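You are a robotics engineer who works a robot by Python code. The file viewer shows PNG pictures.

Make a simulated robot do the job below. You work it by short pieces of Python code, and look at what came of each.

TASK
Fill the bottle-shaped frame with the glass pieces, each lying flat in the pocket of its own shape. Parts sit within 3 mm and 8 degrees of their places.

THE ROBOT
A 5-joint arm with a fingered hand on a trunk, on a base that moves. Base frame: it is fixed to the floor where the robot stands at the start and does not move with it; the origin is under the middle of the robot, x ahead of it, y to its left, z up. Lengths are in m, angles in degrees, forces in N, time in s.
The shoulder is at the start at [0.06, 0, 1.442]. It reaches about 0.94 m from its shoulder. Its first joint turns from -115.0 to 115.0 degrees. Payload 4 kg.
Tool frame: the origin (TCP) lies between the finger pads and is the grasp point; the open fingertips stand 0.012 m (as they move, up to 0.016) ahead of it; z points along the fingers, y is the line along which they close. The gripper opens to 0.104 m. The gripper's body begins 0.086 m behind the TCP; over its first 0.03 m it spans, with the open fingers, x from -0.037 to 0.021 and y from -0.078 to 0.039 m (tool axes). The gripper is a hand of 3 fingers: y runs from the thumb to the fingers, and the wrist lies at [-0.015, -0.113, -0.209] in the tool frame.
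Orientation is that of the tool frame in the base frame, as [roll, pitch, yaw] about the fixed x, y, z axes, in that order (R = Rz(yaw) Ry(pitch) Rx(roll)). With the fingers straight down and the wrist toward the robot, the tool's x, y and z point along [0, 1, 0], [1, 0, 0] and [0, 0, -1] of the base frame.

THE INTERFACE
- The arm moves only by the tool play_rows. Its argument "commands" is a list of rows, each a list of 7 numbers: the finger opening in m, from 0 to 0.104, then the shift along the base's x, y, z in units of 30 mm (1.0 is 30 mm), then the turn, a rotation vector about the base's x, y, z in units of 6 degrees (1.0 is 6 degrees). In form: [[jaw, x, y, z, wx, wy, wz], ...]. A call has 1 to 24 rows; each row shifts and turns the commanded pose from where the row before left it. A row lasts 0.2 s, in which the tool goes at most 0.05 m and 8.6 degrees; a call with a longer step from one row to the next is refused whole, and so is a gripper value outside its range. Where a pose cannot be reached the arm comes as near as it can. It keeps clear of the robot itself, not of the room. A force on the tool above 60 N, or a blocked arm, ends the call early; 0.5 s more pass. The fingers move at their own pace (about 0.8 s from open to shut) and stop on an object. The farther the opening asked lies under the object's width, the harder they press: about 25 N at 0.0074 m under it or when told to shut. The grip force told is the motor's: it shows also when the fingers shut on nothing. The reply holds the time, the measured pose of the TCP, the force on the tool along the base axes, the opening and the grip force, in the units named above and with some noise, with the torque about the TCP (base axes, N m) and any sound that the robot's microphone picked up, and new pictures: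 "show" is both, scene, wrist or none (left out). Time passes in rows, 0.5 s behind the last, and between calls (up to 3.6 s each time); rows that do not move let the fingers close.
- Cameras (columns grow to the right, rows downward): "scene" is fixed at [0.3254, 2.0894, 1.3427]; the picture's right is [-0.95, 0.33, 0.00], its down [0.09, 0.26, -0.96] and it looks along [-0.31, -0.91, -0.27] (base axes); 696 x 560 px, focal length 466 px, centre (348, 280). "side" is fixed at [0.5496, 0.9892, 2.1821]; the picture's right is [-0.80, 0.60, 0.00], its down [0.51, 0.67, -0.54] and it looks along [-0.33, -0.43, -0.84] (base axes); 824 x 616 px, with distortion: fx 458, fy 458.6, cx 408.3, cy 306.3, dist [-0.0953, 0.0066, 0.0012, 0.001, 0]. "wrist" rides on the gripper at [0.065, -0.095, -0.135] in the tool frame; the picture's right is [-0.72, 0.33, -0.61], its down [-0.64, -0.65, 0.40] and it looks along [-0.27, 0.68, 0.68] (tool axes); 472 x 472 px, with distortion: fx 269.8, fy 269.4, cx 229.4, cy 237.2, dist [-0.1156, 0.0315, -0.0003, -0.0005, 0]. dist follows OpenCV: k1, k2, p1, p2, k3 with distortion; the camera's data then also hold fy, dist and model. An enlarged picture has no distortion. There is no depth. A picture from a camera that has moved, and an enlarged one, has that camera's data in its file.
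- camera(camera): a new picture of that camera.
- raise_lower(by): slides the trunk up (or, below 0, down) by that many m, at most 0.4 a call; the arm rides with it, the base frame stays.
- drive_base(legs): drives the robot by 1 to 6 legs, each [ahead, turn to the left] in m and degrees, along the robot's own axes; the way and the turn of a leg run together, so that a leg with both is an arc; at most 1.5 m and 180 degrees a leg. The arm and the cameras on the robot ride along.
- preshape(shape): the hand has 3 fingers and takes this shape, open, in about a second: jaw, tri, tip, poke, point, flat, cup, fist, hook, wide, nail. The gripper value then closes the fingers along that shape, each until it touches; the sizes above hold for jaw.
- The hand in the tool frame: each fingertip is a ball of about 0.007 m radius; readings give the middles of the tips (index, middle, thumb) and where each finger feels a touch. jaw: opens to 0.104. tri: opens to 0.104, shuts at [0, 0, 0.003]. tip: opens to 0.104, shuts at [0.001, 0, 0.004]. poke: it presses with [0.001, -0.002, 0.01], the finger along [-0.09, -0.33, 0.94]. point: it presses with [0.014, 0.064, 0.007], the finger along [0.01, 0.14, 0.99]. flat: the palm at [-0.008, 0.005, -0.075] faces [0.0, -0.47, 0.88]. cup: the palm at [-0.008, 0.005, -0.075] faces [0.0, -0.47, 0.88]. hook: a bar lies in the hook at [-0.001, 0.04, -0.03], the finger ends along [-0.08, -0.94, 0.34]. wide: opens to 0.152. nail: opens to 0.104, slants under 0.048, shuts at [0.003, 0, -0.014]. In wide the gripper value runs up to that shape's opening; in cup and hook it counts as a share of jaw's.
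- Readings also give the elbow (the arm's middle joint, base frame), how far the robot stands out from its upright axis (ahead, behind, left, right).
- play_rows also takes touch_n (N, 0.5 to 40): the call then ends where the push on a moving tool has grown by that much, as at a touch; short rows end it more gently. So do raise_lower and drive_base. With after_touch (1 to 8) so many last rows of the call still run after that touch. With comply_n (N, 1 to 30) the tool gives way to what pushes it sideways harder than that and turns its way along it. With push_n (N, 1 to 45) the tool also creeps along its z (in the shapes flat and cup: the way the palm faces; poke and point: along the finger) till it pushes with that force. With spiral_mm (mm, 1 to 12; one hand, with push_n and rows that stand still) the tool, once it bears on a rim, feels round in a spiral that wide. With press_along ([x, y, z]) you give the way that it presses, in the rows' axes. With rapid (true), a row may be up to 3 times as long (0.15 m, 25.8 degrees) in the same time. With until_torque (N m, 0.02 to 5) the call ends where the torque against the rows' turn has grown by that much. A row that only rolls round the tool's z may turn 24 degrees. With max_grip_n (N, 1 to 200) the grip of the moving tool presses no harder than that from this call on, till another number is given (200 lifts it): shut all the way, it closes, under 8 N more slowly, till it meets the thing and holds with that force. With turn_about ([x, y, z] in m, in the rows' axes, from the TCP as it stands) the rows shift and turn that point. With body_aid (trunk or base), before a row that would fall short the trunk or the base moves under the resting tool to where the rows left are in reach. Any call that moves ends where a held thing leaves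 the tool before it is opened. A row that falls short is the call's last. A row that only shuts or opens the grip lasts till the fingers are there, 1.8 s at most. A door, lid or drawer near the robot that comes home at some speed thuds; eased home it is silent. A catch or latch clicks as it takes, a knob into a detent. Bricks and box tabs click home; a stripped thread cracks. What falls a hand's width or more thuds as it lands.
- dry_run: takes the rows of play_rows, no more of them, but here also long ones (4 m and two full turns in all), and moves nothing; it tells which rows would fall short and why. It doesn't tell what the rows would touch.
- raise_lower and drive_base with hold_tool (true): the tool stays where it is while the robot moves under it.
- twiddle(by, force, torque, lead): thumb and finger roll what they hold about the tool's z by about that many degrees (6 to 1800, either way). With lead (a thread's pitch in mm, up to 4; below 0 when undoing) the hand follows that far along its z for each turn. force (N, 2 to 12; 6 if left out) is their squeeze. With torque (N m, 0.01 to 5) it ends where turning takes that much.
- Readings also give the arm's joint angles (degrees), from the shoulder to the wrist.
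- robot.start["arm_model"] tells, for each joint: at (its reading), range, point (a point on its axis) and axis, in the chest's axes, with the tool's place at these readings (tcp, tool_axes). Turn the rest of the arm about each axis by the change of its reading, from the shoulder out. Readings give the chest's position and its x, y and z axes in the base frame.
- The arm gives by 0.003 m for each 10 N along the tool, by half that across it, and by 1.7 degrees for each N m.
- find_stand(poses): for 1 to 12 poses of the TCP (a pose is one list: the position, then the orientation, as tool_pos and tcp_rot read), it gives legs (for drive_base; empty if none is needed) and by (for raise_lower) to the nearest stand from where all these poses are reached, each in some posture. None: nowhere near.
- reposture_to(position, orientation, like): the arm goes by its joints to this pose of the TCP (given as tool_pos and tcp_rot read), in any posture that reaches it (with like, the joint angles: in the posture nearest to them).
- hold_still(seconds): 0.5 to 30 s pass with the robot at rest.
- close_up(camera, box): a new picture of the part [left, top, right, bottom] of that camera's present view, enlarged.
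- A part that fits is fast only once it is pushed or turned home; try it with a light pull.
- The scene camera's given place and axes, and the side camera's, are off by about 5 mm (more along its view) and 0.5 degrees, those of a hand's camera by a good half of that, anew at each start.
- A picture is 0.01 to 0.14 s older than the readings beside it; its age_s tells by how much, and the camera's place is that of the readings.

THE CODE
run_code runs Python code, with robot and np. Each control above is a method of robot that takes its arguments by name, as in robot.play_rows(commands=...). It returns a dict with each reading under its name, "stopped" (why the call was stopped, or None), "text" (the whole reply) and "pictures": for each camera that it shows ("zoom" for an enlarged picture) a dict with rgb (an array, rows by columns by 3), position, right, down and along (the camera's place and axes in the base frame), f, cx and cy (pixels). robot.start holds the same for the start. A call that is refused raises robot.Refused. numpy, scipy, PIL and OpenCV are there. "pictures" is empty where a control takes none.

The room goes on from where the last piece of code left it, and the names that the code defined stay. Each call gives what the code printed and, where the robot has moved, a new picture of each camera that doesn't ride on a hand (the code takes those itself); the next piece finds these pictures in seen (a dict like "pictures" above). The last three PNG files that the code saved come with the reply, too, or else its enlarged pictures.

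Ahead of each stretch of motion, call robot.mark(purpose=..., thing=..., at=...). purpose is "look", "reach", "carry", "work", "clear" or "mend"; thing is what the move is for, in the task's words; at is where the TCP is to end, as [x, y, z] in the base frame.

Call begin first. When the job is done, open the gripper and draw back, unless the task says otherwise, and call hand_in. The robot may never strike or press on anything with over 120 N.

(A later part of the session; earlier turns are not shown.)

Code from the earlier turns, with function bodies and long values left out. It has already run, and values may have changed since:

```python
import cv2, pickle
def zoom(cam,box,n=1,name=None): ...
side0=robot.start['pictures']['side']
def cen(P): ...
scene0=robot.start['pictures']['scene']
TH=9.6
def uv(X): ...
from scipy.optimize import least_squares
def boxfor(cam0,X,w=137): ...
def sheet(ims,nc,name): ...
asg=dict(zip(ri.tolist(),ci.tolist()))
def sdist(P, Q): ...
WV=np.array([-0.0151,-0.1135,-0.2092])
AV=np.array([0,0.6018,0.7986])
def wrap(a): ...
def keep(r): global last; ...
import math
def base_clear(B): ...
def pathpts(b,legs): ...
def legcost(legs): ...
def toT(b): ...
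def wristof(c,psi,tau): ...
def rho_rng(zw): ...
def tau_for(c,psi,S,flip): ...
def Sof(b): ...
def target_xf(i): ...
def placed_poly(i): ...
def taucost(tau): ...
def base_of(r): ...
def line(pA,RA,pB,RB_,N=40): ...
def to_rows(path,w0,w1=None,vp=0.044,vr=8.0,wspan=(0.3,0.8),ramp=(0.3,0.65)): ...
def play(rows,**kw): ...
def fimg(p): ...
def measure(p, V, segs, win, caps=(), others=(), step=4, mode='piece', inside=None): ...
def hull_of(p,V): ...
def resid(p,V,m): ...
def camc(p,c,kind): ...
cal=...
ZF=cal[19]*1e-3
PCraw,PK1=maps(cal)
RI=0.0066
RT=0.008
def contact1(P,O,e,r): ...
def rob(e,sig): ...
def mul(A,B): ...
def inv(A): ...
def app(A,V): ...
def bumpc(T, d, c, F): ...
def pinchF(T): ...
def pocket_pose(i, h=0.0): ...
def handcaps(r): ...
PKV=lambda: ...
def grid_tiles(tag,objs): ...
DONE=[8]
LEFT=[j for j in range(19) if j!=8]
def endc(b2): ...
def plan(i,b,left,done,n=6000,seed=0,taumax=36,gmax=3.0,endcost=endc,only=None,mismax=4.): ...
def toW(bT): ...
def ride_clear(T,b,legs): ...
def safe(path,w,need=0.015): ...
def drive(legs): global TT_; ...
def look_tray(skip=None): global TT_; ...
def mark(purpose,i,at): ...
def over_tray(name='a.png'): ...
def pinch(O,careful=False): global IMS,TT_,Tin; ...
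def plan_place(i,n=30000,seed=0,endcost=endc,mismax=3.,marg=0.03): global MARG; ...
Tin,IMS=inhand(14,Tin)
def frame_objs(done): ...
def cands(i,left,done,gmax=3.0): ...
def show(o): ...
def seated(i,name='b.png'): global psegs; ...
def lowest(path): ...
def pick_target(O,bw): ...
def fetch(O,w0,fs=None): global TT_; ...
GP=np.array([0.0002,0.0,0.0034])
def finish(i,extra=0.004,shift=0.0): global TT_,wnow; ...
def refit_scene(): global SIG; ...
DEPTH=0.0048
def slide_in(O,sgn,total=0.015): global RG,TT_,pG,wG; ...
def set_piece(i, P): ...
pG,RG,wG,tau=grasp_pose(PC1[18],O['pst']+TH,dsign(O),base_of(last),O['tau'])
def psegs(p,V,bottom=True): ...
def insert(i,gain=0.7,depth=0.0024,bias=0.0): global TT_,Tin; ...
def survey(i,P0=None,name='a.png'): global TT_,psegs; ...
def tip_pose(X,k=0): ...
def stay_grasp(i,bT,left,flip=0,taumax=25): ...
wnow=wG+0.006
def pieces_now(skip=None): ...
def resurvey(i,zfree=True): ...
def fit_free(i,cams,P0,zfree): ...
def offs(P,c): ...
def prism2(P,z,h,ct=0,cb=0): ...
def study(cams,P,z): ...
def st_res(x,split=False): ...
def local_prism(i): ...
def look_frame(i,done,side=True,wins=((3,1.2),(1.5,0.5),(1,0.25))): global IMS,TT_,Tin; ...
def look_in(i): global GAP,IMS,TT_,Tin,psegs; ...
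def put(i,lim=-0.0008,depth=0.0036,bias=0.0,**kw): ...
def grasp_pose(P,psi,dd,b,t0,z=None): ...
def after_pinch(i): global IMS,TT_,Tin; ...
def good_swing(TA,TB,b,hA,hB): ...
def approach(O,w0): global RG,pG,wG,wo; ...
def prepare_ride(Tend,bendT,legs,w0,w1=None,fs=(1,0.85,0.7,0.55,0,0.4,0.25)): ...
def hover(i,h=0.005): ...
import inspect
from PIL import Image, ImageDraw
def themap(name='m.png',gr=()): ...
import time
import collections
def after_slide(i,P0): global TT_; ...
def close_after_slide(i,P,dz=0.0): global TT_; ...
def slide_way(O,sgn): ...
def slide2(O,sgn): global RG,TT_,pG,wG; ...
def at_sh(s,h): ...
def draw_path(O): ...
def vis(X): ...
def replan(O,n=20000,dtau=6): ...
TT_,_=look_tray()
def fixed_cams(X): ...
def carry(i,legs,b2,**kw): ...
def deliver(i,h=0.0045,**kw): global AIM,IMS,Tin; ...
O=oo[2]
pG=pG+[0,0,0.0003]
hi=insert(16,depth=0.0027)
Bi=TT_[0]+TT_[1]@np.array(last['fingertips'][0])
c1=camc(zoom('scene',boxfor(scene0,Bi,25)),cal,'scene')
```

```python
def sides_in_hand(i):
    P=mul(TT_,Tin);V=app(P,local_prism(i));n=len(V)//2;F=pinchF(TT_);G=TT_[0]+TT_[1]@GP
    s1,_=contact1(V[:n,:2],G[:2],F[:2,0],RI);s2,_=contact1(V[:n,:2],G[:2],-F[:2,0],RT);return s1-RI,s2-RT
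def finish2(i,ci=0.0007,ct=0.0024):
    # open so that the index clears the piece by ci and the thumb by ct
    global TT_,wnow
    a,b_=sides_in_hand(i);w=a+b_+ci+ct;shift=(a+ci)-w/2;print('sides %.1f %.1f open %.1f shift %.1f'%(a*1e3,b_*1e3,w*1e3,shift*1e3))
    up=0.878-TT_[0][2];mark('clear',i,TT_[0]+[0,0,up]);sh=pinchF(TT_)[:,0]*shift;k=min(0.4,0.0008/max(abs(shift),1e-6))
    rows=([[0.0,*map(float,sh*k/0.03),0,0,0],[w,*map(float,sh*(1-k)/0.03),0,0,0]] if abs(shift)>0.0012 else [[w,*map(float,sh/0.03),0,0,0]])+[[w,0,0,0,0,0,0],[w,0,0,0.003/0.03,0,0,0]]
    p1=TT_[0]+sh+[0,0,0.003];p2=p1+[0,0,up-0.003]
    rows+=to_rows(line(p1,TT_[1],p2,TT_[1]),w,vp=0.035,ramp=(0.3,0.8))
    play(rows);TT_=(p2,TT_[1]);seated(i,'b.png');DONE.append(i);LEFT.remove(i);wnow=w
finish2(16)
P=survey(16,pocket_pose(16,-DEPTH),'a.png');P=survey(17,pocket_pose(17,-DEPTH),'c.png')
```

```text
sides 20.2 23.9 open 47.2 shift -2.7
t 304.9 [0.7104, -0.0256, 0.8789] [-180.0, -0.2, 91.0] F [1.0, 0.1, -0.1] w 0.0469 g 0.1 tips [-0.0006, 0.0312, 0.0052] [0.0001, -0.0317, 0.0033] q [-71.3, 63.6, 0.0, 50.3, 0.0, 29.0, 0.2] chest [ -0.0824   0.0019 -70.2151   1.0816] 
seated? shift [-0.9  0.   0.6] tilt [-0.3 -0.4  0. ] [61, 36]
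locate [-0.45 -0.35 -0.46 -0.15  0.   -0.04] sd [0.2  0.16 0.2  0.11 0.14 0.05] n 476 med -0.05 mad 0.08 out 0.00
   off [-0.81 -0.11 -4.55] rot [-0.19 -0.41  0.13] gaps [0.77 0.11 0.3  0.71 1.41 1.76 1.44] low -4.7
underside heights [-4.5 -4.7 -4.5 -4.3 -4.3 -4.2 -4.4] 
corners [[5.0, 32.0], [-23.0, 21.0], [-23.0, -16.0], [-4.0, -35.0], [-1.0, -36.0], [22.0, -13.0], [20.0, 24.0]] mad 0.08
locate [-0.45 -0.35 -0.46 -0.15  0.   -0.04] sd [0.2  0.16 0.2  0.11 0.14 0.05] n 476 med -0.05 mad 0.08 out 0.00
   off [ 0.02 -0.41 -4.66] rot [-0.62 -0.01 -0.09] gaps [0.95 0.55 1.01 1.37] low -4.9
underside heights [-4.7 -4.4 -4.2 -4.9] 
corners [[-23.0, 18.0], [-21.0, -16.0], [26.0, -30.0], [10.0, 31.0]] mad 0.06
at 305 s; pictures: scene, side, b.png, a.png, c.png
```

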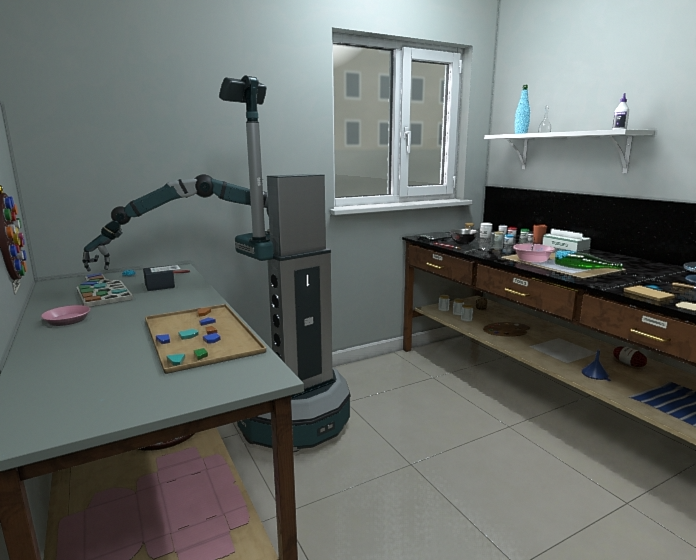

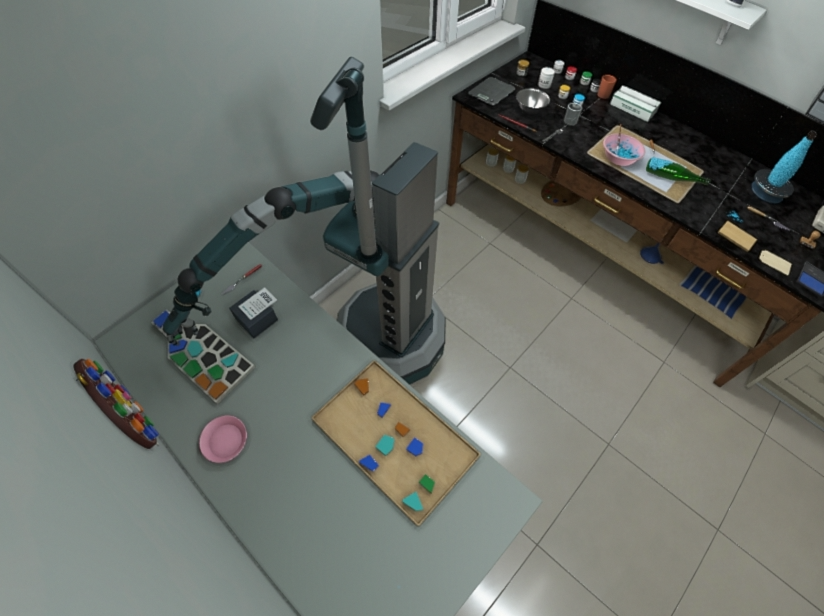

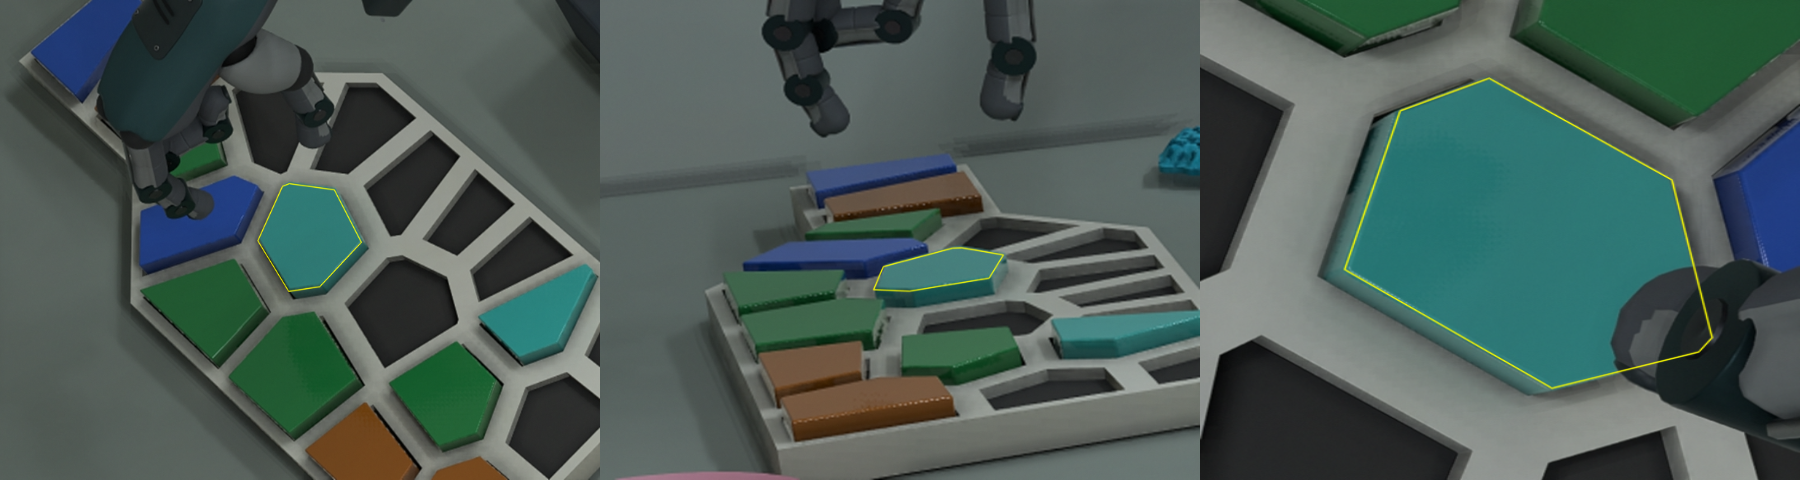

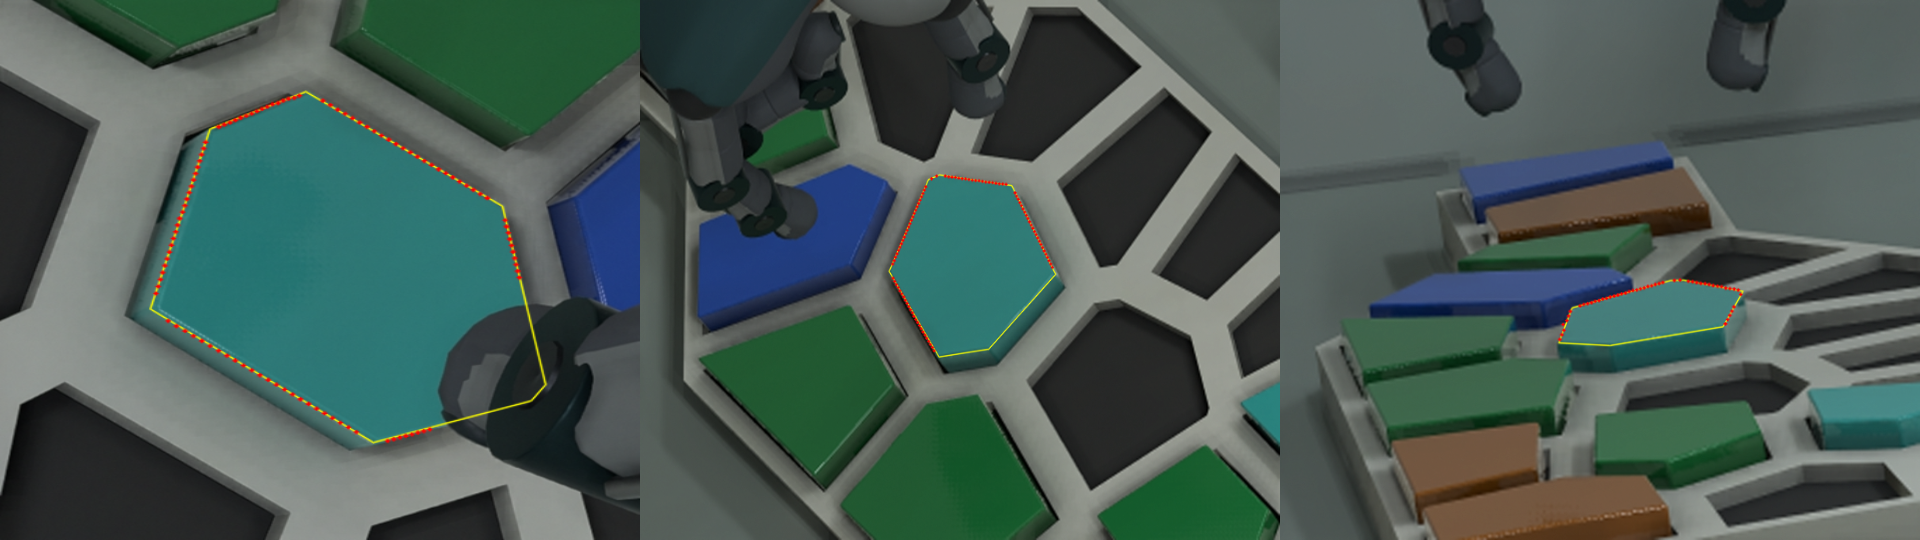

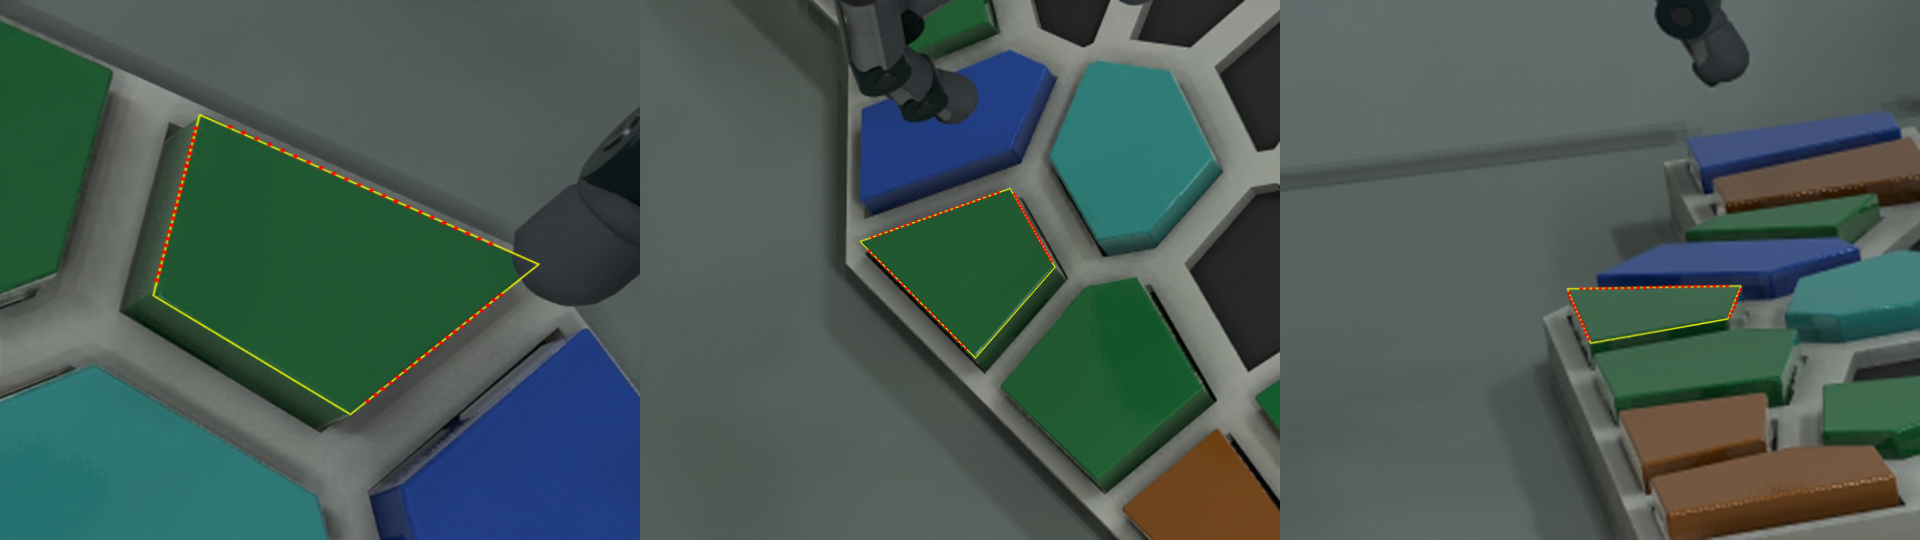

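```python
bT=toT(base_of(last));OP={}
for i,dn in ((10,[]),(0,[]),(13,[0]),(2,[13,0,7]),(11,[7]),(12,[7]),(9,[10])):
    t0=time.time();o=plan(i,bT,[j for j in LEFT if j not in dn],DONE+dn,n=14000,seed=1,taumax=38,gmax=4.5);OP[i]=o;print('piece',i,len(o),round(time.time()-t0))
    for x in o[:2]: show(x)
```

```text
piece 10 38 9
p10 cost 11.2 g 0.2(a2 off0 vm12 cl39) tau -7 flip 1 psf 7 az -0/-2 rho 0.63/0.64 mis 0.0 [[-0.69, -16.48]] [ -0.1    0.7  -96.29] [[0.6, 13.31]] [ -0.1    0.11 -82.98]
      room index/thumb [ 0.2 18. ]
p10 cost 11.4 g 0.2(a3 off0 vm14 cl37) tau -8 flip 1 psf 10 az 1/-0 rho 0.64/0.66 mis 0.0 [[-0.68, -15.03]] [ -0.11   0.69 -94.85] [[0.6, 9.14]] [ -0.12   0.09 -85.71]
      room index/thumb [ 0.2 16.5]
piece 0 25 5
p0 cost 17.1 g 1.9(a11 off6 vm6 cl9) tau -29 flip 0 psf 32 az 30/-0 rho 0.65/0.59 mis 0.0 [[-0.41, 10.4]] [ -0.19   0.41 -69.42] [[0.57, -15.66]] [ -0.06  -0.14 -85.08]
      room index/thumb [ 0.1 39.6]
p0 cost 17.3 g 1.9(a11 off5 vm5 cl9) tau -29 flip 0 psf 32 az 30/-0 rho 0.65/0.60 mis 0.0 [[-0.41, 11.19]] [ -0.19   0.41 -68.62] [[0.57, -18.13]] [ -0.07  -0.14 -86.76]
      room index/thumb [ 0.1 38.6]
piece 13 23 12
p13 cost 12.8 g 2.3(a19 off4 vm8 cl4) tau -14 flip 0 psf 18 az 47/-0 rho 0.47/0.51 mis 0.0 [[0.04, 35.25]] [ -0.06  -0.02 -44.57] [[0.12, -28.48]] [ -0.    -0.12 -73.05]
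      room index/thumb [ 0.1 36.7]
p13 cost 13.1 g 2.4(a19 off3 vm9 cl3) tau -17 flip 0 psf 18 az 45/-3 rho 0.47/0.49 mis 0.0 [[0.0, 28.42]] [ -0.08   0.01 -51.4 ] [[0.13, -6.12]] [ -0.    -0.09 -57.52]
      room index/thumb [ 0.1 35.9]
piece 2 1 5
p2 cost 43.5 g 1.0(a10 off4 vm9 cl16) tau 3 flip 0 psf -4 az -96/-0 rho 0.66/0.64 mis 4.0 [[0.15, 21.93], [-1.3, -49.46], [-0.91, -106.83], [0.0, 170.99]] [  0.55   1.38 -43.18] [[-0.64, -77.27], [1.42, -18.47], [1.26, 127.4]] [ -0.18  -0.1  -11.52]
      room index/thumb [ 0.3 21.1]
piece 11 8 7
p11 cost 16.8 g 0.7(a14 off2 vm14 cl38) tau 33 flip 1 psf -75 az 44/-39 rho 0.59/0.51 mis -0.9 [[-0.51, -11.7], [0.26, 69.75]] [  0.02   0.32 -21.76] [] [  0.02   0.32 -21.76]
      room index/thumb [30.6 27. ]
p11 cost 18.1 g 0.7(a9 off4 vm13 cl37) tau 32 flip 1 psf -78 az 40/-43 rho 0.56/0.54 mis -2.2 [[-0.58, 40.95], [0.42, 32.71]] [ 0.01  0.35 -6.15] [] [ 0.01  0.35 -6.15]
      room index/thumb [33.6 27.9]
piece 12 45 7
p12 cost 7.3 g 0.8(a14 off1 vm7 cl54) tau 3 flip 0 psf -6 az 24/-2 rho 0.46/0.56 mis 0.0 [[-0.27, 4.34]] [ -0.14   0.28 -75.47] [[0.28, 1.22]] [ -0.07   0.01 -74.25]
      room index/thumb [ 0.4 22.9]
p12 cost 7.4 g 0.8(a14 off0 vm8 cl55) tau 4 flip 0 psf -6 az 26/-1 rho 0.46/0.55 mis 0.7 [[-0.25, 2.15]] [ -0.13   0.26 -77.67] [[0.28, 4.78]] [ -0.06  -0.01 -72.89]
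      room index/thumb [ 0.4 23.8]
piece 9 18 6
p9 cost 12.4 g 0.2(a3 off0 vm13 cl14) tau -7 flip 1 psf 7 az -7/-3 rho 0.65/0.60 mis 0.0 [[-0.85, -23.18]] [  -0.06    0.86 -103.  ] [[0.75, 18.89]] [ -0.11   0.12 -84.11]
      room index/thumb [ 0.1 32.8]
p9 cost 12.4 g 0.2(a3 off1 vm14 cl14) tau -7 flip 1 psf 7 az -6/-2 rho 0.64/0.60 mis 0.0 [[-0.85, -25.52]] [  -0.04    0.85 -105.34] [[0.75, 20.89]] [ -0.11   0.11 -84.45]
      room index/thumb [ 0.1 33.7]
at 305 s; pictures: none, as the robot has not moved
```

```python
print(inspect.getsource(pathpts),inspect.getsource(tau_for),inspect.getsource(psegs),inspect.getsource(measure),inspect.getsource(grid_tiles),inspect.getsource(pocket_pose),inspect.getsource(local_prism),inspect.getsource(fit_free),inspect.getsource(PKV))
from scipy.optimize import minimize
def legs_pen(b,legs,m=0.035):
    P=pathpts(b,legs);c0=min(m,base_clear(b)-0.001)
    return max(0,c0-base_clear(P[1:]))*600+max(0,m-base_clear(P[-1]))*600+sum(max(0,abs(s)-1.49)*100 for s,t in legs),P[-1]
def opt_legs(b,starts,endpen,m=0.035,it=900):
    out=[]
    for x0 in starts:
        x0=np.array(x0,float);sc=np.tile([0.1,10.],len(x0)//2)
        def f(y):
            legs=(y*sc).reshape(-1,2).tolist();p,e=legs_pen(b,legs,m);return legcost(legs)+p+endpen(e)
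        y=x0/sc
        for rep in range(2):
            s=minimize(f,y,method='Nelder-Mead',options=dict(maxfev=it,xatol=0.01,fatol=0.002,initial_simplex=np.vstack([y,y+np.eye(len(y))*(0.6 if rep==0 else 0.25)])));y=s.x
        legs=(y*sc).reshape(-1,2).tolist();out.append((s.fun,legs,pathpts(b,legs)[-1]))
    return sorted(out,key=lambda x:x[0])
t0=time.time();legs_pen(bT,[(-1,20),(-1,-100)]);print(time.time()-t0)
for i,dn in((7,[]),(2,[7,11,12])):
    G=cands(i,[j for j in LEFT if j not in dn],DONE+dn,3.0);d=collections.defaultdict(list);th=target_xf(i)[0]
    for c,g,Bf,nbd,cl in G: d[round((g['al']+th-TH+110)%180-110)].append((round(c,2),round(g['a']),round(g['off']*1e3,1),round(g['vm']*1e3,1),(nbd*1e3).round(1).tolist(),round(cl*1e3,1)))
    print('piece',i)
    for k in sorted(d): print('  psf',k,[float(x) if not isinstance(x,list) else x for x in min(d[k])])
```

```text
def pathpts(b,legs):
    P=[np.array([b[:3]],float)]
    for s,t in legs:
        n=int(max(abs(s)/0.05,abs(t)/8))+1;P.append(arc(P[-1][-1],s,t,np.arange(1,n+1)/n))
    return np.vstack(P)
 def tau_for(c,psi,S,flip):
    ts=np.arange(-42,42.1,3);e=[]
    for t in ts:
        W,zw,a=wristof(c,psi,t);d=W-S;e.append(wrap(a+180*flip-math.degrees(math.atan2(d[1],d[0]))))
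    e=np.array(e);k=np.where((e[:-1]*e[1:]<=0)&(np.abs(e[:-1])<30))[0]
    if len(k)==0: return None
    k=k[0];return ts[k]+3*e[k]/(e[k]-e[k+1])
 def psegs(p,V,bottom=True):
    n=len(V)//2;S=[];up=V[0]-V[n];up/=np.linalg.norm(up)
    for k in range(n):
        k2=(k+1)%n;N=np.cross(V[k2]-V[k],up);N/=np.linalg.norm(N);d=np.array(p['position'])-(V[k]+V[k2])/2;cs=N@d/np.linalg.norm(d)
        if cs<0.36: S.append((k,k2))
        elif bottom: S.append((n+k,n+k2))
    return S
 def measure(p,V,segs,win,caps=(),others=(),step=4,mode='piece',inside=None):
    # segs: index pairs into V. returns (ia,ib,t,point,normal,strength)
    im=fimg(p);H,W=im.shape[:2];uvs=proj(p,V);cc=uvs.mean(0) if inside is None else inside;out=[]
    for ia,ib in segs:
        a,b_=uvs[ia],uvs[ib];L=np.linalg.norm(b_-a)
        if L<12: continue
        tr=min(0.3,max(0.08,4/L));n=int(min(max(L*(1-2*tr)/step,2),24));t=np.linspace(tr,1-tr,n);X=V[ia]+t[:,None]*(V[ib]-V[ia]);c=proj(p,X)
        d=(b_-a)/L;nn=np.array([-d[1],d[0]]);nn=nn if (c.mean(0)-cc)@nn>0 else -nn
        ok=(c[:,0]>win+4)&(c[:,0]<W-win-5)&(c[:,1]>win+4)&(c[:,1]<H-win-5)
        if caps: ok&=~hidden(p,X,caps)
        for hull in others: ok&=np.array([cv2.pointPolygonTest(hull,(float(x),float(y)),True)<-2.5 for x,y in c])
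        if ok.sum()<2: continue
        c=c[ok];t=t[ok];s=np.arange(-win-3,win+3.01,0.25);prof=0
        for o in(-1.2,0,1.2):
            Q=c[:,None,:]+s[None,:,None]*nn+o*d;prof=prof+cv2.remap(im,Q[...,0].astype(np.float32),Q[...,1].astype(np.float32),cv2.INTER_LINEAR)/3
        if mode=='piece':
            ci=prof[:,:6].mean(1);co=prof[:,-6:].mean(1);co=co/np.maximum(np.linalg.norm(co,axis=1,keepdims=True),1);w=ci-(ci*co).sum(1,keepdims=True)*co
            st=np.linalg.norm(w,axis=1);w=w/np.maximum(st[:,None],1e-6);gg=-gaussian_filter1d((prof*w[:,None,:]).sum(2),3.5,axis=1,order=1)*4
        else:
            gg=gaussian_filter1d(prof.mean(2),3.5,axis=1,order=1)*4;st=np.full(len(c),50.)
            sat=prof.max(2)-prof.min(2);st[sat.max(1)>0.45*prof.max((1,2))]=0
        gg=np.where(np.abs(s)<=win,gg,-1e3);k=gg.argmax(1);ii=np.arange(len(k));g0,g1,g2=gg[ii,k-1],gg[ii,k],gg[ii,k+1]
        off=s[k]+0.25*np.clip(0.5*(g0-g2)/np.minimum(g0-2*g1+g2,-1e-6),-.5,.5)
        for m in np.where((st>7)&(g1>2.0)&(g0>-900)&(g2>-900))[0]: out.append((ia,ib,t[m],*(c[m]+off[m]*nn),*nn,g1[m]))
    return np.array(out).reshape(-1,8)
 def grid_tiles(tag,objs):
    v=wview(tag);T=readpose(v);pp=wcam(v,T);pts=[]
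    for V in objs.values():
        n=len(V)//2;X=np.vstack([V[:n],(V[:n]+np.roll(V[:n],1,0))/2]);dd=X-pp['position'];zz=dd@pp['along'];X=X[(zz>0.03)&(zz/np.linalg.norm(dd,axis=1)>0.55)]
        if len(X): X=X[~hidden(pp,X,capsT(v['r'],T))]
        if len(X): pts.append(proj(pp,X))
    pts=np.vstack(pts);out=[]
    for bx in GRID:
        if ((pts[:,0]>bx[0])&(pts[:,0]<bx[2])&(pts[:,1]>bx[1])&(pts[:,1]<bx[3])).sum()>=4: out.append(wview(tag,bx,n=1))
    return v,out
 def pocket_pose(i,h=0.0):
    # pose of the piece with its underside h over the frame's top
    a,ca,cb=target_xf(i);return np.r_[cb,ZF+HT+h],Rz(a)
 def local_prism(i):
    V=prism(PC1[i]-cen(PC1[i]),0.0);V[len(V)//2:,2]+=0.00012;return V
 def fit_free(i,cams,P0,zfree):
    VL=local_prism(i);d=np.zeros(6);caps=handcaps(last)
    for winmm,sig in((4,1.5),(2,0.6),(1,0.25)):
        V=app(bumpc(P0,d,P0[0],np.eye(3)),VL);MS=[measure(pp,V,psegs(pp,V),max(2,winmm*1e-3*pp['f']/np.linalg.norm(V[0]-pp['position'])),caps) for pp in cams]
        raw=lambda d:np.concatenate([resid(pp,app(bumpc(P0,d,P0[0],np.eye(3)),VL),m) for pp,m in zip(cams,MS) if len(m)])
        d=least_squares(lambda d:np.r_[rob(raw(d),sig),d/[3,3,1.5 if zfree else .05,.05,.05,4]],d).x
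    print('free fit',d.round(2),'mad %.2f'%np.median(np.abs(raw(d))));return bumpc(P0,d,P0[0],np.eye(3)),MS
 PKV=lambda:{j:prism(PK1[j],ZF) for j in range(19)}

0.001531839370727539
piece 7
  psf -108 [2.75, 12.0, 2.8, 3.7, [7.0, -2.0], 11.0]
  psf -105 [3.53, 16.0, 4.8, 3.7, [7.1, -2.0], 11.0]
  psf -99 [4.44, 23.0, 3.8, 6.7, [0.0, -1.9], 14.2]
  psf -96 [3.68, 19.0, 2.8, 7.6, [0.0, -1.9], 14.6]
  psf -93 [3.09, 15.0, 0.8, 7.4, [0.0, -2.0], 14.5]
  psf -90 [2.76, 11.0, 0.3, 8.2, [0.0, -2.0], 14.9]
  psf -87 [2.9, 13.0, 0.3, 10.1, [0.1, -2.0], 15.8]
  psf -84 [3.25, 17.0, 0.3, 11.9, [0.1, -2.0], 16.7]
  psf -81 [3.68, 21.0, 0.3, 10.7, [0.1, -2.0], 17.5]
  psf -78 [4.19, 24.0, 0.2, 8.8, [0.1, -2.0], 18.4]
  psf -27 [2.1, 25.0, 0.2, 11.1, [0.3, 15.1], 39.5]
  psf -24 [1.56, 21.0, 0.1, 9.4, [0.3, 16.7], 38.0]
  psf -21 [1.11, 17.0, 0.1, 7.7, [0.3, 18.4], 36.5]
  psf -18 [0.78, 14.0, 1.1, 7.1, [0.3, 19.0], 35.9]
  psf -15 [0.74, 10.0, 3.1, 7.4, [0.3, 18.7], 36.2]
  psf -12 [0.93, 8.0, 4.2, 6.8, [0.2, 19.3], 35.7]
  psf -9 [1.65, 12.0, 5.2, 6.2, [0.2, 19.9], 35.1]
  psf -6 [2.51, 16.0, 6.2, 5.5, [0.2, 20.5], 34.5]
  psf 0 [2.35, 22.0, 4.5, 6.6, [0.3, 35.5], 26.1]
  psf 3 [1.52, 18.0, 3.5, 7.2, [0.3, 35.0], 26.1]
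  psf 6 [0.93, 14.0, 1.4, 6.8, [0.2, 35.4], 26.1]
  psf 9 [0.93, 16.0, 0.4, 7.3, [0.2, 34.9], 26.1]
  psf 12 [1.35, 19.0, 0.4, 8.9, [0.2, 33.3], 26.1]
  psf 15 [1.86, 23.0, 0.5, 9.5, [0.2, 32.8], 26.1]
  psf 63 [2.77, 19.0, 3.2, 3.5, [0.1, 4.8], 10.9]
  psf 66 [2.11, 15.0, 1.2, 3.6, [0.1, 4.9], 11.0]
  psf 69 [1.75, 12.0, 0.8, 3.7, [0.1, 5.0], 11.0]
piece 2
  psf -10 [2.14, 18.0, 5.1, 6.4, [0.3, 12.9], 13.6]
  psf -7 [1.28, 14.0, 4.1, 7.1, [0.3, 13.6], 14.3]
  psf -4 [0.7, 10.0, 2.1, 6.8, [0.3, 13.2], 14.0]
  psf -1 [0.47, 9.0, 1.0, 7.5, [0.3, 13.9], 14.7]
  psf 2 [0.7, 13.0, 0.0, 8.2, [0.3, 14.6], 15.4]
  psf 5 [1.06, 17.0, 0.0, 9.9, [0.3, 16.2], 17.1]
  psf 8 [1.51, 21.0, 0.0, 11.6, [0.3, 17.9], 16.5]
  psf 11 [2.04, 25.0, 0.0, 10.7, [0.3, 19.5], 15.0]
at 305 s; pictures: none, as the robot has not moved
```

```python
def plan_corner(i,b,left,done,psfs,starts,azmax,gmax=2.0,jmax=108,rmax=0.668,it=700):
    th,ca,cb=target_xf(i);G=cands(i,left,done,gmax);out=[]
    for ps_ in psfs:
        gs=[x for x in G if abs((x[1]['al']+th-TH+110)%180-110-ps_)<1.5]
        if not gs: continue
        gc,g,Bf,nbd,cl=min(gs,key=lambda x:x[0]);psf=(g['al']+th-TH+110)%180-110;pst=psf-th;ct=uv((g['B1']+g['B2'])/2)
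        def info(e):
            S=Sof(e);tau=tau_for(ct,pst,S,0)
            if tau is None: return None
            W,zw,a=wristof(ct,pst,tau);return tau,a,np.linalg.norm(W-S),zw
        def endpen(e):
            x=info(e)
            if x is None: return 200+100*np.linalg.norm(e[:2]-[0.45,1.38])
            tau,a,rho,zw=x
            return taucost(tau)*2+max(0,rho-min(rmax,rho_rng(zw)[1]-0.008))*600+max(0,abs(wrap(a-e[2]))-jmax)*2+(max(0,a+th-azmax)/1.5)**2
        c,legs,e=opt_legs(b,starts,endpen,it=it)[0];tau,a,rho,zw=info(e)
        out.append(dict(i=i,cost=c+3*gc,g=g,gc=gc,tau=tau,flip=0,pst=pst,psf=psf,l1=legs,l2=[],b1=e,b2=e,at=wrap(a),af=a+th,rt=rho,rf=0,mis=max(0,a+th-azmax),nbd=nbd,cl=cl))
    return sorted(out,key=lambda o:o['cost'])
t0=time.time()
oo=plan_corner(7,bT,LEFT,DONE,(-18,-15,6),[[-0.8,0,-1.0,-110]],azmax=2)
for x in oo: show(x);print('      clear %.3f'%base_clear(pathpts(bT,x['l1'])),'joint1',round(wrap(x['at']-x['b1'][2])))
print(time.time()-t0)
```

```text
p7 cost 24.0 g 0.7(a10 off3 vm7 cl36) tau -2 flip 0 psf -15 az -93/-17 rho 0.67/0.00 mis 0.0 [[-0.75, -1.7], [-1.15, -122.93]] [   0.55    1.33 -204.45] [] [   0.55    1.33 -204.45]
      room index/thumb [ 0.3 18.7]
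      clear 0.035 joint1 112
p7 cost 27.0 g 0.8(a14 off1 vm7 cl36) tau 3 flip 0 psf -18 az -90/-15 rho 0.67/0.00 mis 0.0 [[-0.78, -4.37], [-1.05, -116.04]] [   0.51    1.33 -200.23] [] [   0.51    1.33 -200.23]
      room index/thumb [ 0.3 19. ]
      clear 0.023 joint1 110
p7 cost 31.9 g 0.9(a14 off1 vm7 cl26) tau -13 flip 0 psf 6 az -86/-11 rho 0.69/0.00 mis 0.0 [[-0.82, -8.05], [-0.95, -106.43]] [   0.47    1.35 -194.29] [] [   0.47    1.35 -194.29]
      room index/thumb [ 0.2 35.4]
      clear 0.021 joint1 108
1.866121768951416
at 305 s; pictures: none, as the robot has not moved
```

```python
t0=time.time()
oo=plan_corner(7,bT,LEFT,DONE,(-21,-18,-15,6),[[-0.8,0,-1.1,-115,0,25],[-0.8,0,-0.9,-100,-0.15,10],[-0.9,10,-0.9,-110,0,40]],azmax=2,rmax=0.664,jmax=106,it=2500)
for x in oo: show(x);print('      clear %.3f'%base_clear(pathpts(bT,x['l1'])),'joint1',round(wrap(x['at']-x['b1'][2])))
print(time.time()-t0)
```

```text
p7 cost 13.9 g 0.7(a10 off3 vm7 cl36) tau -2 flip 0 psf -15 az -93/-18 rho 0.66/0.00 mis 0.0 [[-0.98, -16.35], [-0.78, -102.9], [-0.1, 12.2]] [   0.56    1.33 -186.86] [] [   0.56    1.33 -186.86]
      room index/thumb [ 0.3 18.7]
      clear 0.035 joint1 94
p7 cost 14.1 g 0.8(a14 off1 vm7 cl36) tau 2 flip 0 psf -18 az -90/-15 rho 0.66/0.00 mis 0.0 [[-1.01, -17.76], [-0.71, -99.76], [-0.09, 24.07]] [   0.52    1.35 -173.27] [] [   0.52    1.35 -173.27]
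      room index/thumb [ 0.3 19. ]
      clear 0.035 joint1 83
p7 cost 15.1 g 1.1(a17 off0 vm8 cl37) tau 2 flip 0 psf -21 az -94/-19 rho 0.66/0.00 mis 0.0 [[-0.8, -4.98], [-1.02, -113.15], [-0.08, 9.27]] [   0.56    1.33 -188.67] [] [   0.56    1.33 -188.67]
      room index/thumb [ 0.3 18.4]
      clear 0.035 joint1 95
p7 cost 15.3 g 0.9(a14 off1 vm7 cl26) tau -7 flip 0 psf 6 az -79/-4 rho 0.66/0.00 mis 0.0 [[-0.8, -3.26], [-0.95, -106.9], [0.05, 46.35]] [   0.35    1.36 -143.63] [] [   0.35    1.36 -143.63]
      room index/thumb [ 0.2 35.4]
      clear 0.035 joint1 65
7.029898405075073
at 305 s; pictures: none, as the robot has not moved
```

```python
def fetch_corner(O,w0,azmax,fs=(1,0,0.7,0.5,0.3),**kw):
    global TT_
    i=O['i'];Tg,w_=pick_target(O,toW(O['b1']));mark('reach',i,Tg[0])
    prepare_ride(Tg,O['b1'],O['l1'],w0,fs=fs)
    while O['l1']:
        bx,wl=ride_clear(TT_,base_of(last),O['l1'][:1]);assert bx>0.025 and wl>0.05,(bx,wl)
        r=drive(O['l1'][:1]);assert not r['stopped'],r['stopped'];rest=O['l1'][1:]
        if not rest: O['l1']=[];break
        o=plan_corner(i,toT(base_of(last)),LEFT,DONE,(O['psf'],),[np.ravel(rest)],azmax,it=1500,**kw)[0];show(o);O.update(o)
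        assert base_clear(pathpts(toT(base_of(last)),O['l1'])[1:])>0.018
    approach(O,w0);TT_,_=look_tray();over_tray()
O=oo[0];fetch_corner(O,wnow,2,rmax=0.664,jmax=106)
```

```text
ride f 1 z 0.878 box 0.19 wall 0.22
   q min [-94.  63.  49.  29.  -3.] max [-71.  64.  51.  30.   0.] box 0.109 wall 0.195 every row is in reach
t 307.2 [0.6447, 0.2672, 0.8792] [179.6, 1.6, 115.7] F [0.6, -0.4, -0.5] w 0.0469 g 0.1 tips [-0.0006, 0.0312, 0.0052] [0.0001, -0.0317, 0.0033] q [-93.8, 64.3, 0.0, 49.0, 0.0, 29.4, -2.9] chest [ -0.0823   0.002  -70.2151   1.0816] 
   read-aim [1.26 0.18 1.2 ] [ 0.44 -0.23 -0.33]
t 312.2 [0.4915, 1.0221, 0.8793] [179.7, 1.7, 99.2] F [-0.2, 1.1, -0.1] w 0.0469 g 0.0 tips [-0.0006, 0.0312, 0.0052] [0.0001, -0.0317, 0.0033] q [-93.8, 64.3, 0.0, 49.0, 0.0, 29.3, -2.8] chest [ -0.2812   0.9729 -86.7153   1.081 ] 
   landed [ -0.115   1.006 -96.315] error [ 0. 15.] -0.2 clear 0.084
p7 cost 9.0 g 0.7(a10 off3 vm7 cl36) tau -0 flip 0 psf -15 az -91/-16 rho 0.66/0.00 mis 0.0 [[-0.74, -101.66], [-0.11, 9.71]] [   0.53    1.33 -188.27] [] [   0.53    1.33 -188.27]
      room index/thumb [ 0.3 18.7]
t 316.9 [0.104, 0.6533, 0.8782] [179.7, 1.6, -1.9] F [-0.3, -0.6, 0.0] w 0.0469 g 0.0 tips [-0.0006, 0.0312, 0.0052] [0.0001, -0.0317, 0.0033] q [-93.8, 64.2, 0.0, 49.2, 0.0, 29.2, -2.8] chest [  0.2066   1.4203 172.0676   1.082 ] 
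   landed [  0.441   1.366 162.468] error [12.  9.] 0.4 clear 0.043
p7 cost 5.2 g 0.7(a10 off3 vm7 cl36) tau -4 flip 0 psf -15 az -95/-20 rho 0.67/0.00 mis 0.0 [[-0.16, 9.78]] [  0.59   1.33 172.25] [] [  0.59   1.33 172.25]
      room index/thumb [ 0.3 18.7]
t 318.7 [0.3931, 0.6368, 0.8805] [179.7, 1.8, 7.9] F [0.4, -0.3, 0.3] w 0.0469 g 0.0 tips [-0.0006, 0.0312, 0.0052] [0.0001, -0.0317, 0.0033] q [-93.8, 64.3, 0.0, 49.0, 0.0, 29.3, -2.8] chest [   0.3624    1.409  -178.063     1.0822] 
   landed [   0.592    1.329 -187.663] error [-0. -3.] 0.1 clear 0.032
grasp tau -3.7 w 45.9 open 57.9 [-92.  72.  47.  24.  -6.]
   q min [-94.  64.  48.  25.  -6.] max [-92.  70.  50.  29.  -3.] box 0.538 wall 0.356 every row is in reach
t 320.1 [0.3689, 0.6334, 0.8159] [180.0, 3.7, 8.8] F [-0.8, 0.2, -0.6] w 0.058 g 0.1 tips [-0.0003, 0.0354, 0.0055] [0.0004, -0.037, 0.0031] q [-92.2, 70.8, 0.0, 46.9, 0.0, 25.0, -6.0] chest [   0.3625    1.409  -178.0744    1.0822] 
   read-aim [-0.94 -1.33  0.06] [-0.01  0.04 -0.2 ]
locate [ 0.15  0.27 -0.26  0.01 -0.03 -0.02] sd [0.1  0.15 0.21 0.11 0.1  0.08] n 236 med -0.02 mad 0.06 out 0.05
   true-aim [-1.21 -0.76 -0.76]
at 320 s; pictures: scene, side, a.png
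```

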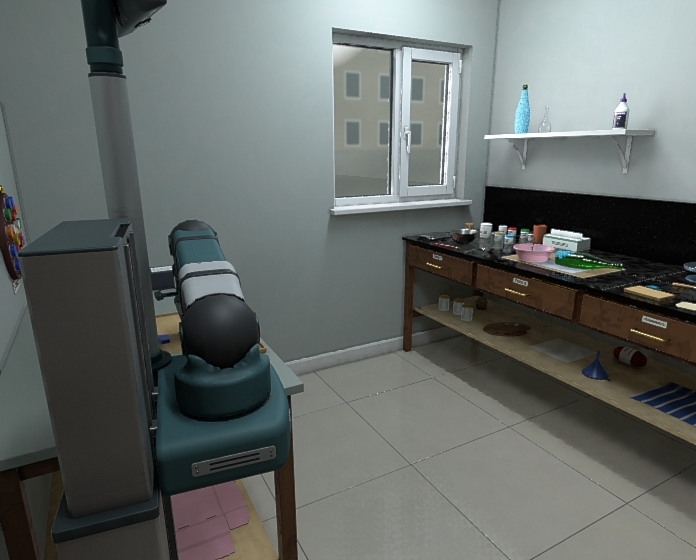

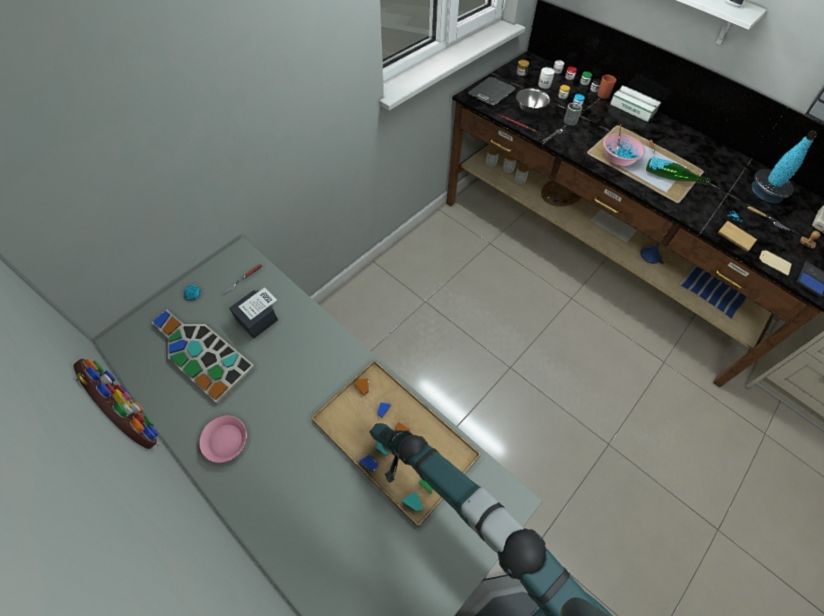

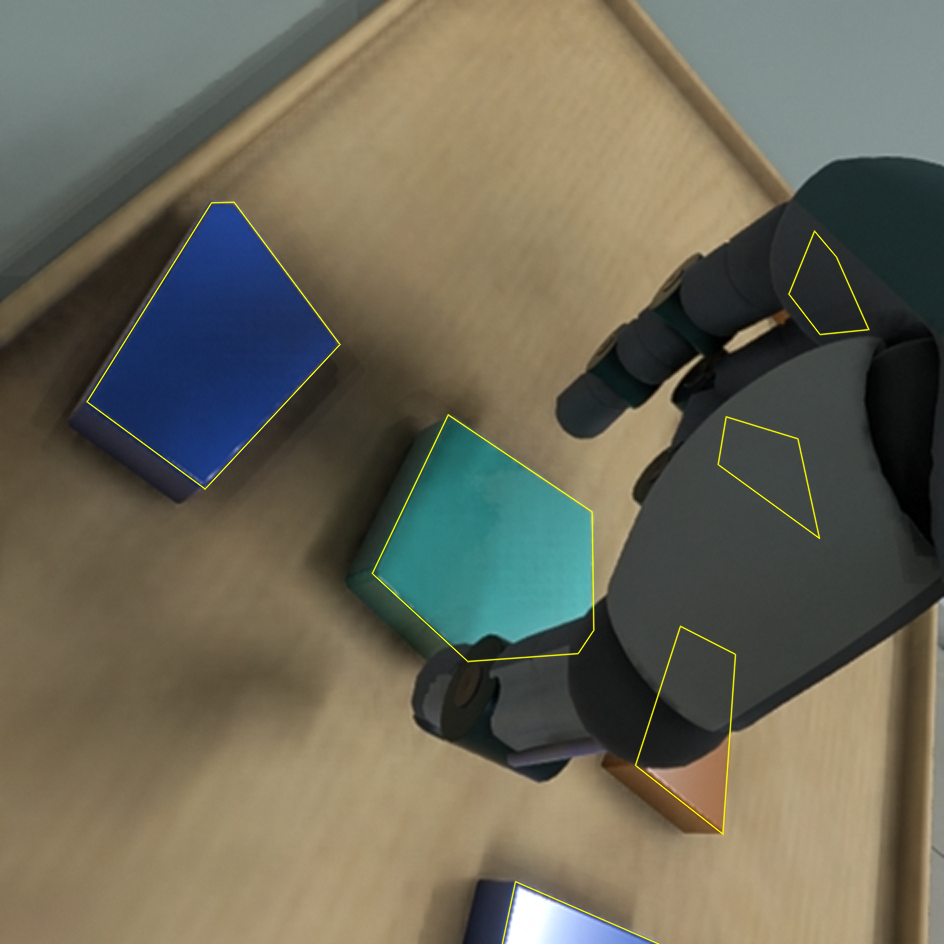

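```python
pG=pG+[0,0,0.0002]
pinch(O,careful=True);print(last['width'],wG)
```

```text
t 321.3 [0.3707, 0.6353, 0.8003] [180.0, 3.7, 8.9] F [-0.3, -0.5, -0.4] w 0.058 g 0.1 tips [-0.0003, 0.0354, 0.0055] [0.0004, -0.037, 0.0031] q [-92.3, 72.2, 0.0, 46.7, 0.0, 23.9, -5.9] chest [   0.3625    1.409  -178.0744    1.0822] 
locate [ 0.34 -0.18  0.16  0.   -0.04 -0.04] sd [0.1  0.15 0.2  0.11 0.1  0.08] n 226 med -0.03 mad 0.07 out 0.01
   true-aim [0.67 0.49 0.1 ]
t 322.8 [0.3707, 0.6353, 0.8001] [180.0, 3.7, 8.9] F [0.6, -0.2, 0.3] w 0.0414 g 8.1 tips [0.0001, 0.0262, 0.0046] [0.0005, -0.029, 0.0031] q [-92.3, 72.2, 0.0, 46.7, 0.0, 23.9, -5.9] chest [   0.3625    1.4089 -178.0744    1.0822] 
   touch [[-0.0003, 0.0227, 0.0038], None, [0.0003, -0.024, 0.0029]]
locate [ 0.4  -0.29  0.11  0.02 -0.03 -0.04] sd [0.12 0.16 0.22 0.11 0.1  0.08] n 153 med -0.02 mad 0.07 out 0.01
   true-aim [ 0.68  0.38 -0.14]
piece [-0.58  0.3   0.    0.07 -0.03 -0.19] sd [0.21 0.14 0.23 0.47 0.37 0.52] n [52, 32] med 0.00 mad 0.07 out 0.00
   pinch height over underside 10.8
0.0414 0.04593407089532897
at 323 s; pictures: scene, side, c.png
```

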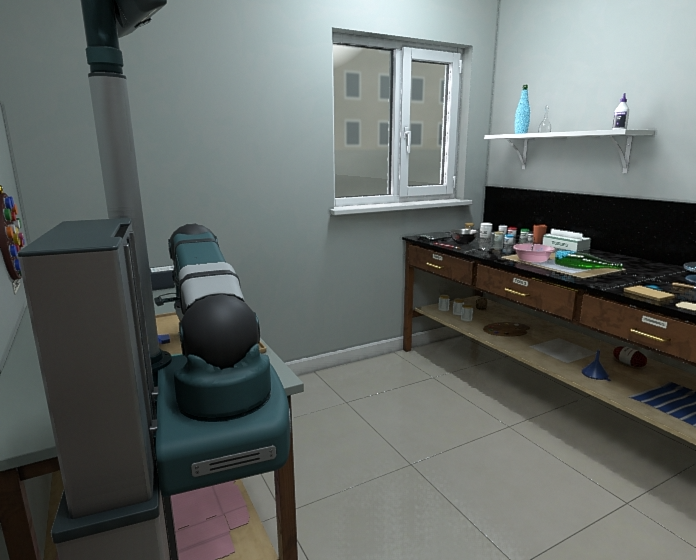

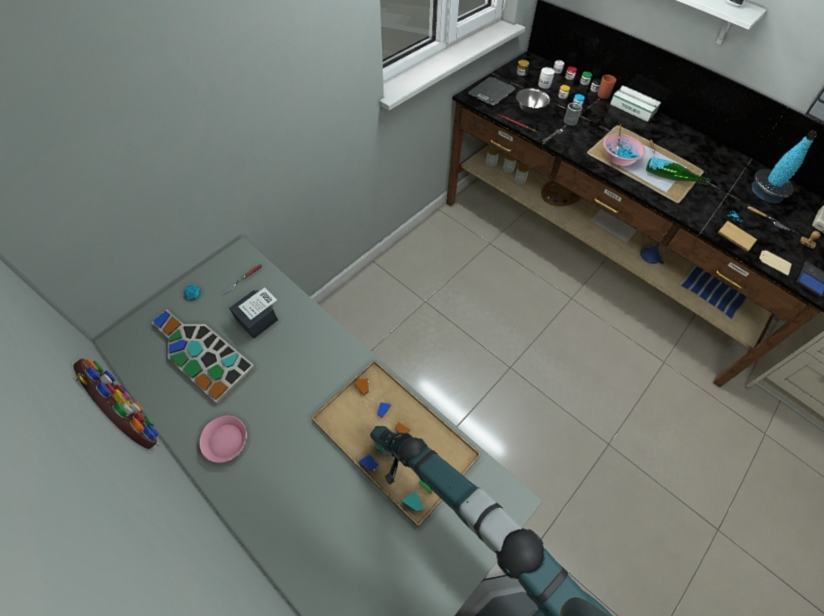

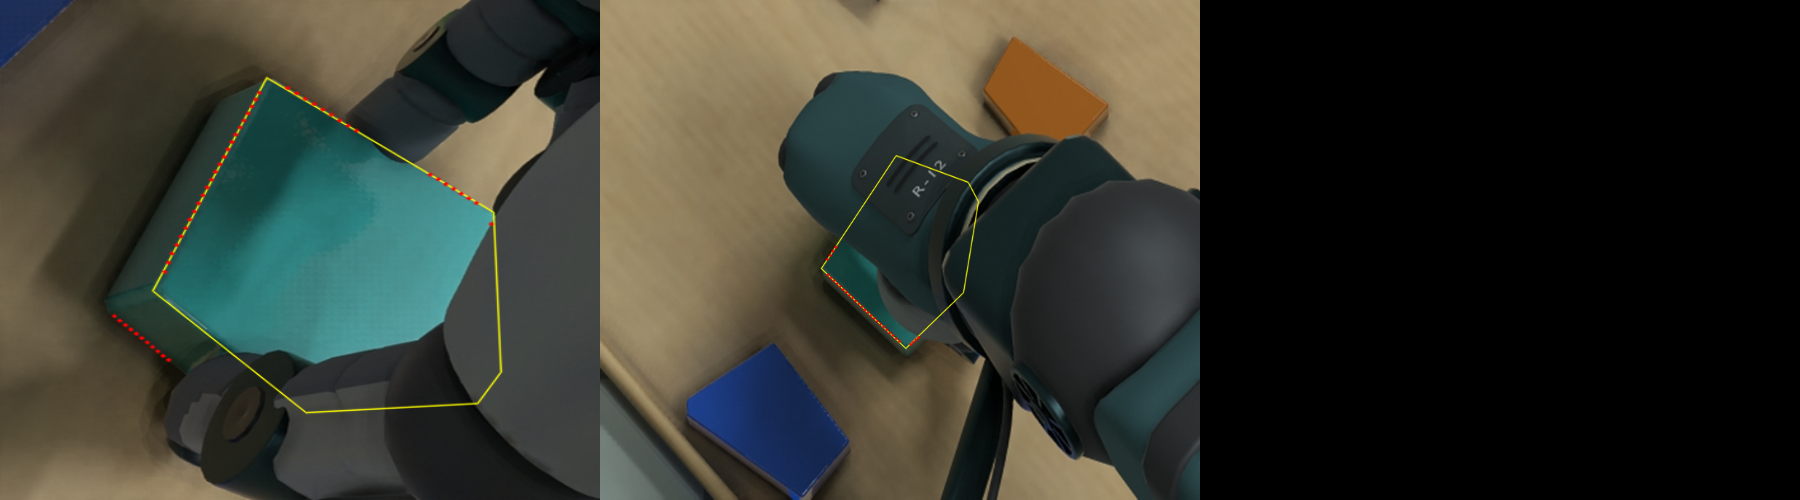

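```python
SEAT=-0.0046;POSE={}
def survey_fixed(js,scene=True):
    caps=handcaps(last)
    for j in js:
        P0=pocket_pose(j,SEAT);VL=local_prism(j);cams=[camc(zoom('side',boxfor(side0,P0[0],50),n=2),cal,'side')]
        if scene: cams.append(camc(zoom('scene',boxfor(scene0,P0[0],45),n=2),cal,'scene'))
        for c_ in cams: fimg(c_)
        oth=[app(POSE.get(k,pocket_pose(k,SEAT)),local_prism(k)) for k in DONE if k!=j and np.linalg.norm(cen(PK1[asg[k]])-P0[0][:2])<0.1];d=np.zeros(6)
        for winmm,sig in((2,0.7),(1,0.25)):
            V=app(bumpc(P0,d,P0[0],np.eye(3)),VL)
            MS=[measure(pp,V,psegs(pp,V,False),max(2,winmm*1e-3*pp['f']/np.linalg.norm(V[0]-pp['position'])),caps,[hull_of(pp,Vo) for Vo in oth if np.linalg.norm(Vo.mean(0)-pp['position'])<np.linalg.norm(V.mean(0)-pp['position'])]) for pp in cams]
            raw=lambda d:np.concatenate([resid(pp,app(bumpc(P0,d,P0[0],np.eye(3)),VL),m) for pp,m in zip(cams,MS) if len(m)])
            d=least_squares(lambda d:np.r_[rob(raw(d),sig),d/[1,1,.03,.03,.03,2]],d).x
        POSE[j]=bumpc(P0,d,P0[0],np.eye(3));print(j,d[[0,1,5]].round(2),[len(m) for m in MS],'mad %.2f'%np.median(np.abs(raw(d))))
survey_fixed(DONE,scene=False)
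def plan_back(i,starts,mismax=3.,it=2000):
    T=mul(pocket_pose(i,0.003),inv(Tin));W3=T[0]+T[1]@WV;a=T[1]@AV;af=np.degrees(np.arctan2(a[1],a[0]))-TH;W=uv(W3);r1=rho_rng(W3[2])[1]
    def info(e): d=W-Sof(e);return wrap(af-math.degrees(math.atan2(d[1],d[0]))),np.linalg.norm(d)
    def endpen(e):
        mis,rho=info(e);return (mis/1.2)**2+max(0,abs(mis)-mismax)*5+max(0,rho-r1+0.018)*600+max(0,0.45-rho)*600+max(0,abs(wrap(af-e[2]))-103)*2+endc(e)
    b=toT(base_of(last));c,legs,e=opt_legs(b,starts,endpen,it=it)[0];mis,rho=info(e)
    print('back plan cost %.1f az %.1f rho %.2f mis %.1f'%(c,af,rho,mis),np.round(legs,3).tolist(),e.round(3),'clear %.3f'%base_clear(pathpts(b,legs)[1:]));return legs,e
for st in ([[1.1,115,0.6,0],[0.9,95,0.9,20]],[[0.15,-10,0.75,100,0.8,15],[0.3,-5,0.7,95,0.8,15]]): legs,e=plan_back(7,st)
```

```text
8 [ 0.21  0.62 -0.65] [63] mad 0.04
14 [ 0.16 -0.36 -0.51] [50] mad 0.02
17 [ 0.04 -0.37 -0.12] [71] mad 0.06
18 [ 0.5  -0.06  0.74] [85] mad 0.06
15 [0.79 0.12 0.18] [72] mad 0.07
5 [ 0.45 -0.3   0.24] [92] mad 0.05
6 [0.59 0.69 0.28] [72] mad 0.06
4 [-0.14  0.61 -0.36] [59] mad 0.02
3 [-1.06  0.56  0.02] [62] mad 0.05
1 [-0.98 -0.   -0.64] [58] mad 0.05
16 [-0.8  -0.17  0.07] [94] mad 0.04
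back plan cost 37.9 az -20.2 rho 0.61 mis 0.0 [[1.157, 106.436], [0.4, 7.506]] [ -0.02    0.227 -73.732] clear -0.018
back plan cost 10.9 az -20.2 rho 0.66 mis 0.0 [[0.17, -6.541], [0.723, 97.341], [0.761, 20.159]] [ -0.059   0.243 -76.715] clear 0.031
at 323 s; pictures: 1087_zoom.png, 1088_zoom.png, 1089_zoom.png
```

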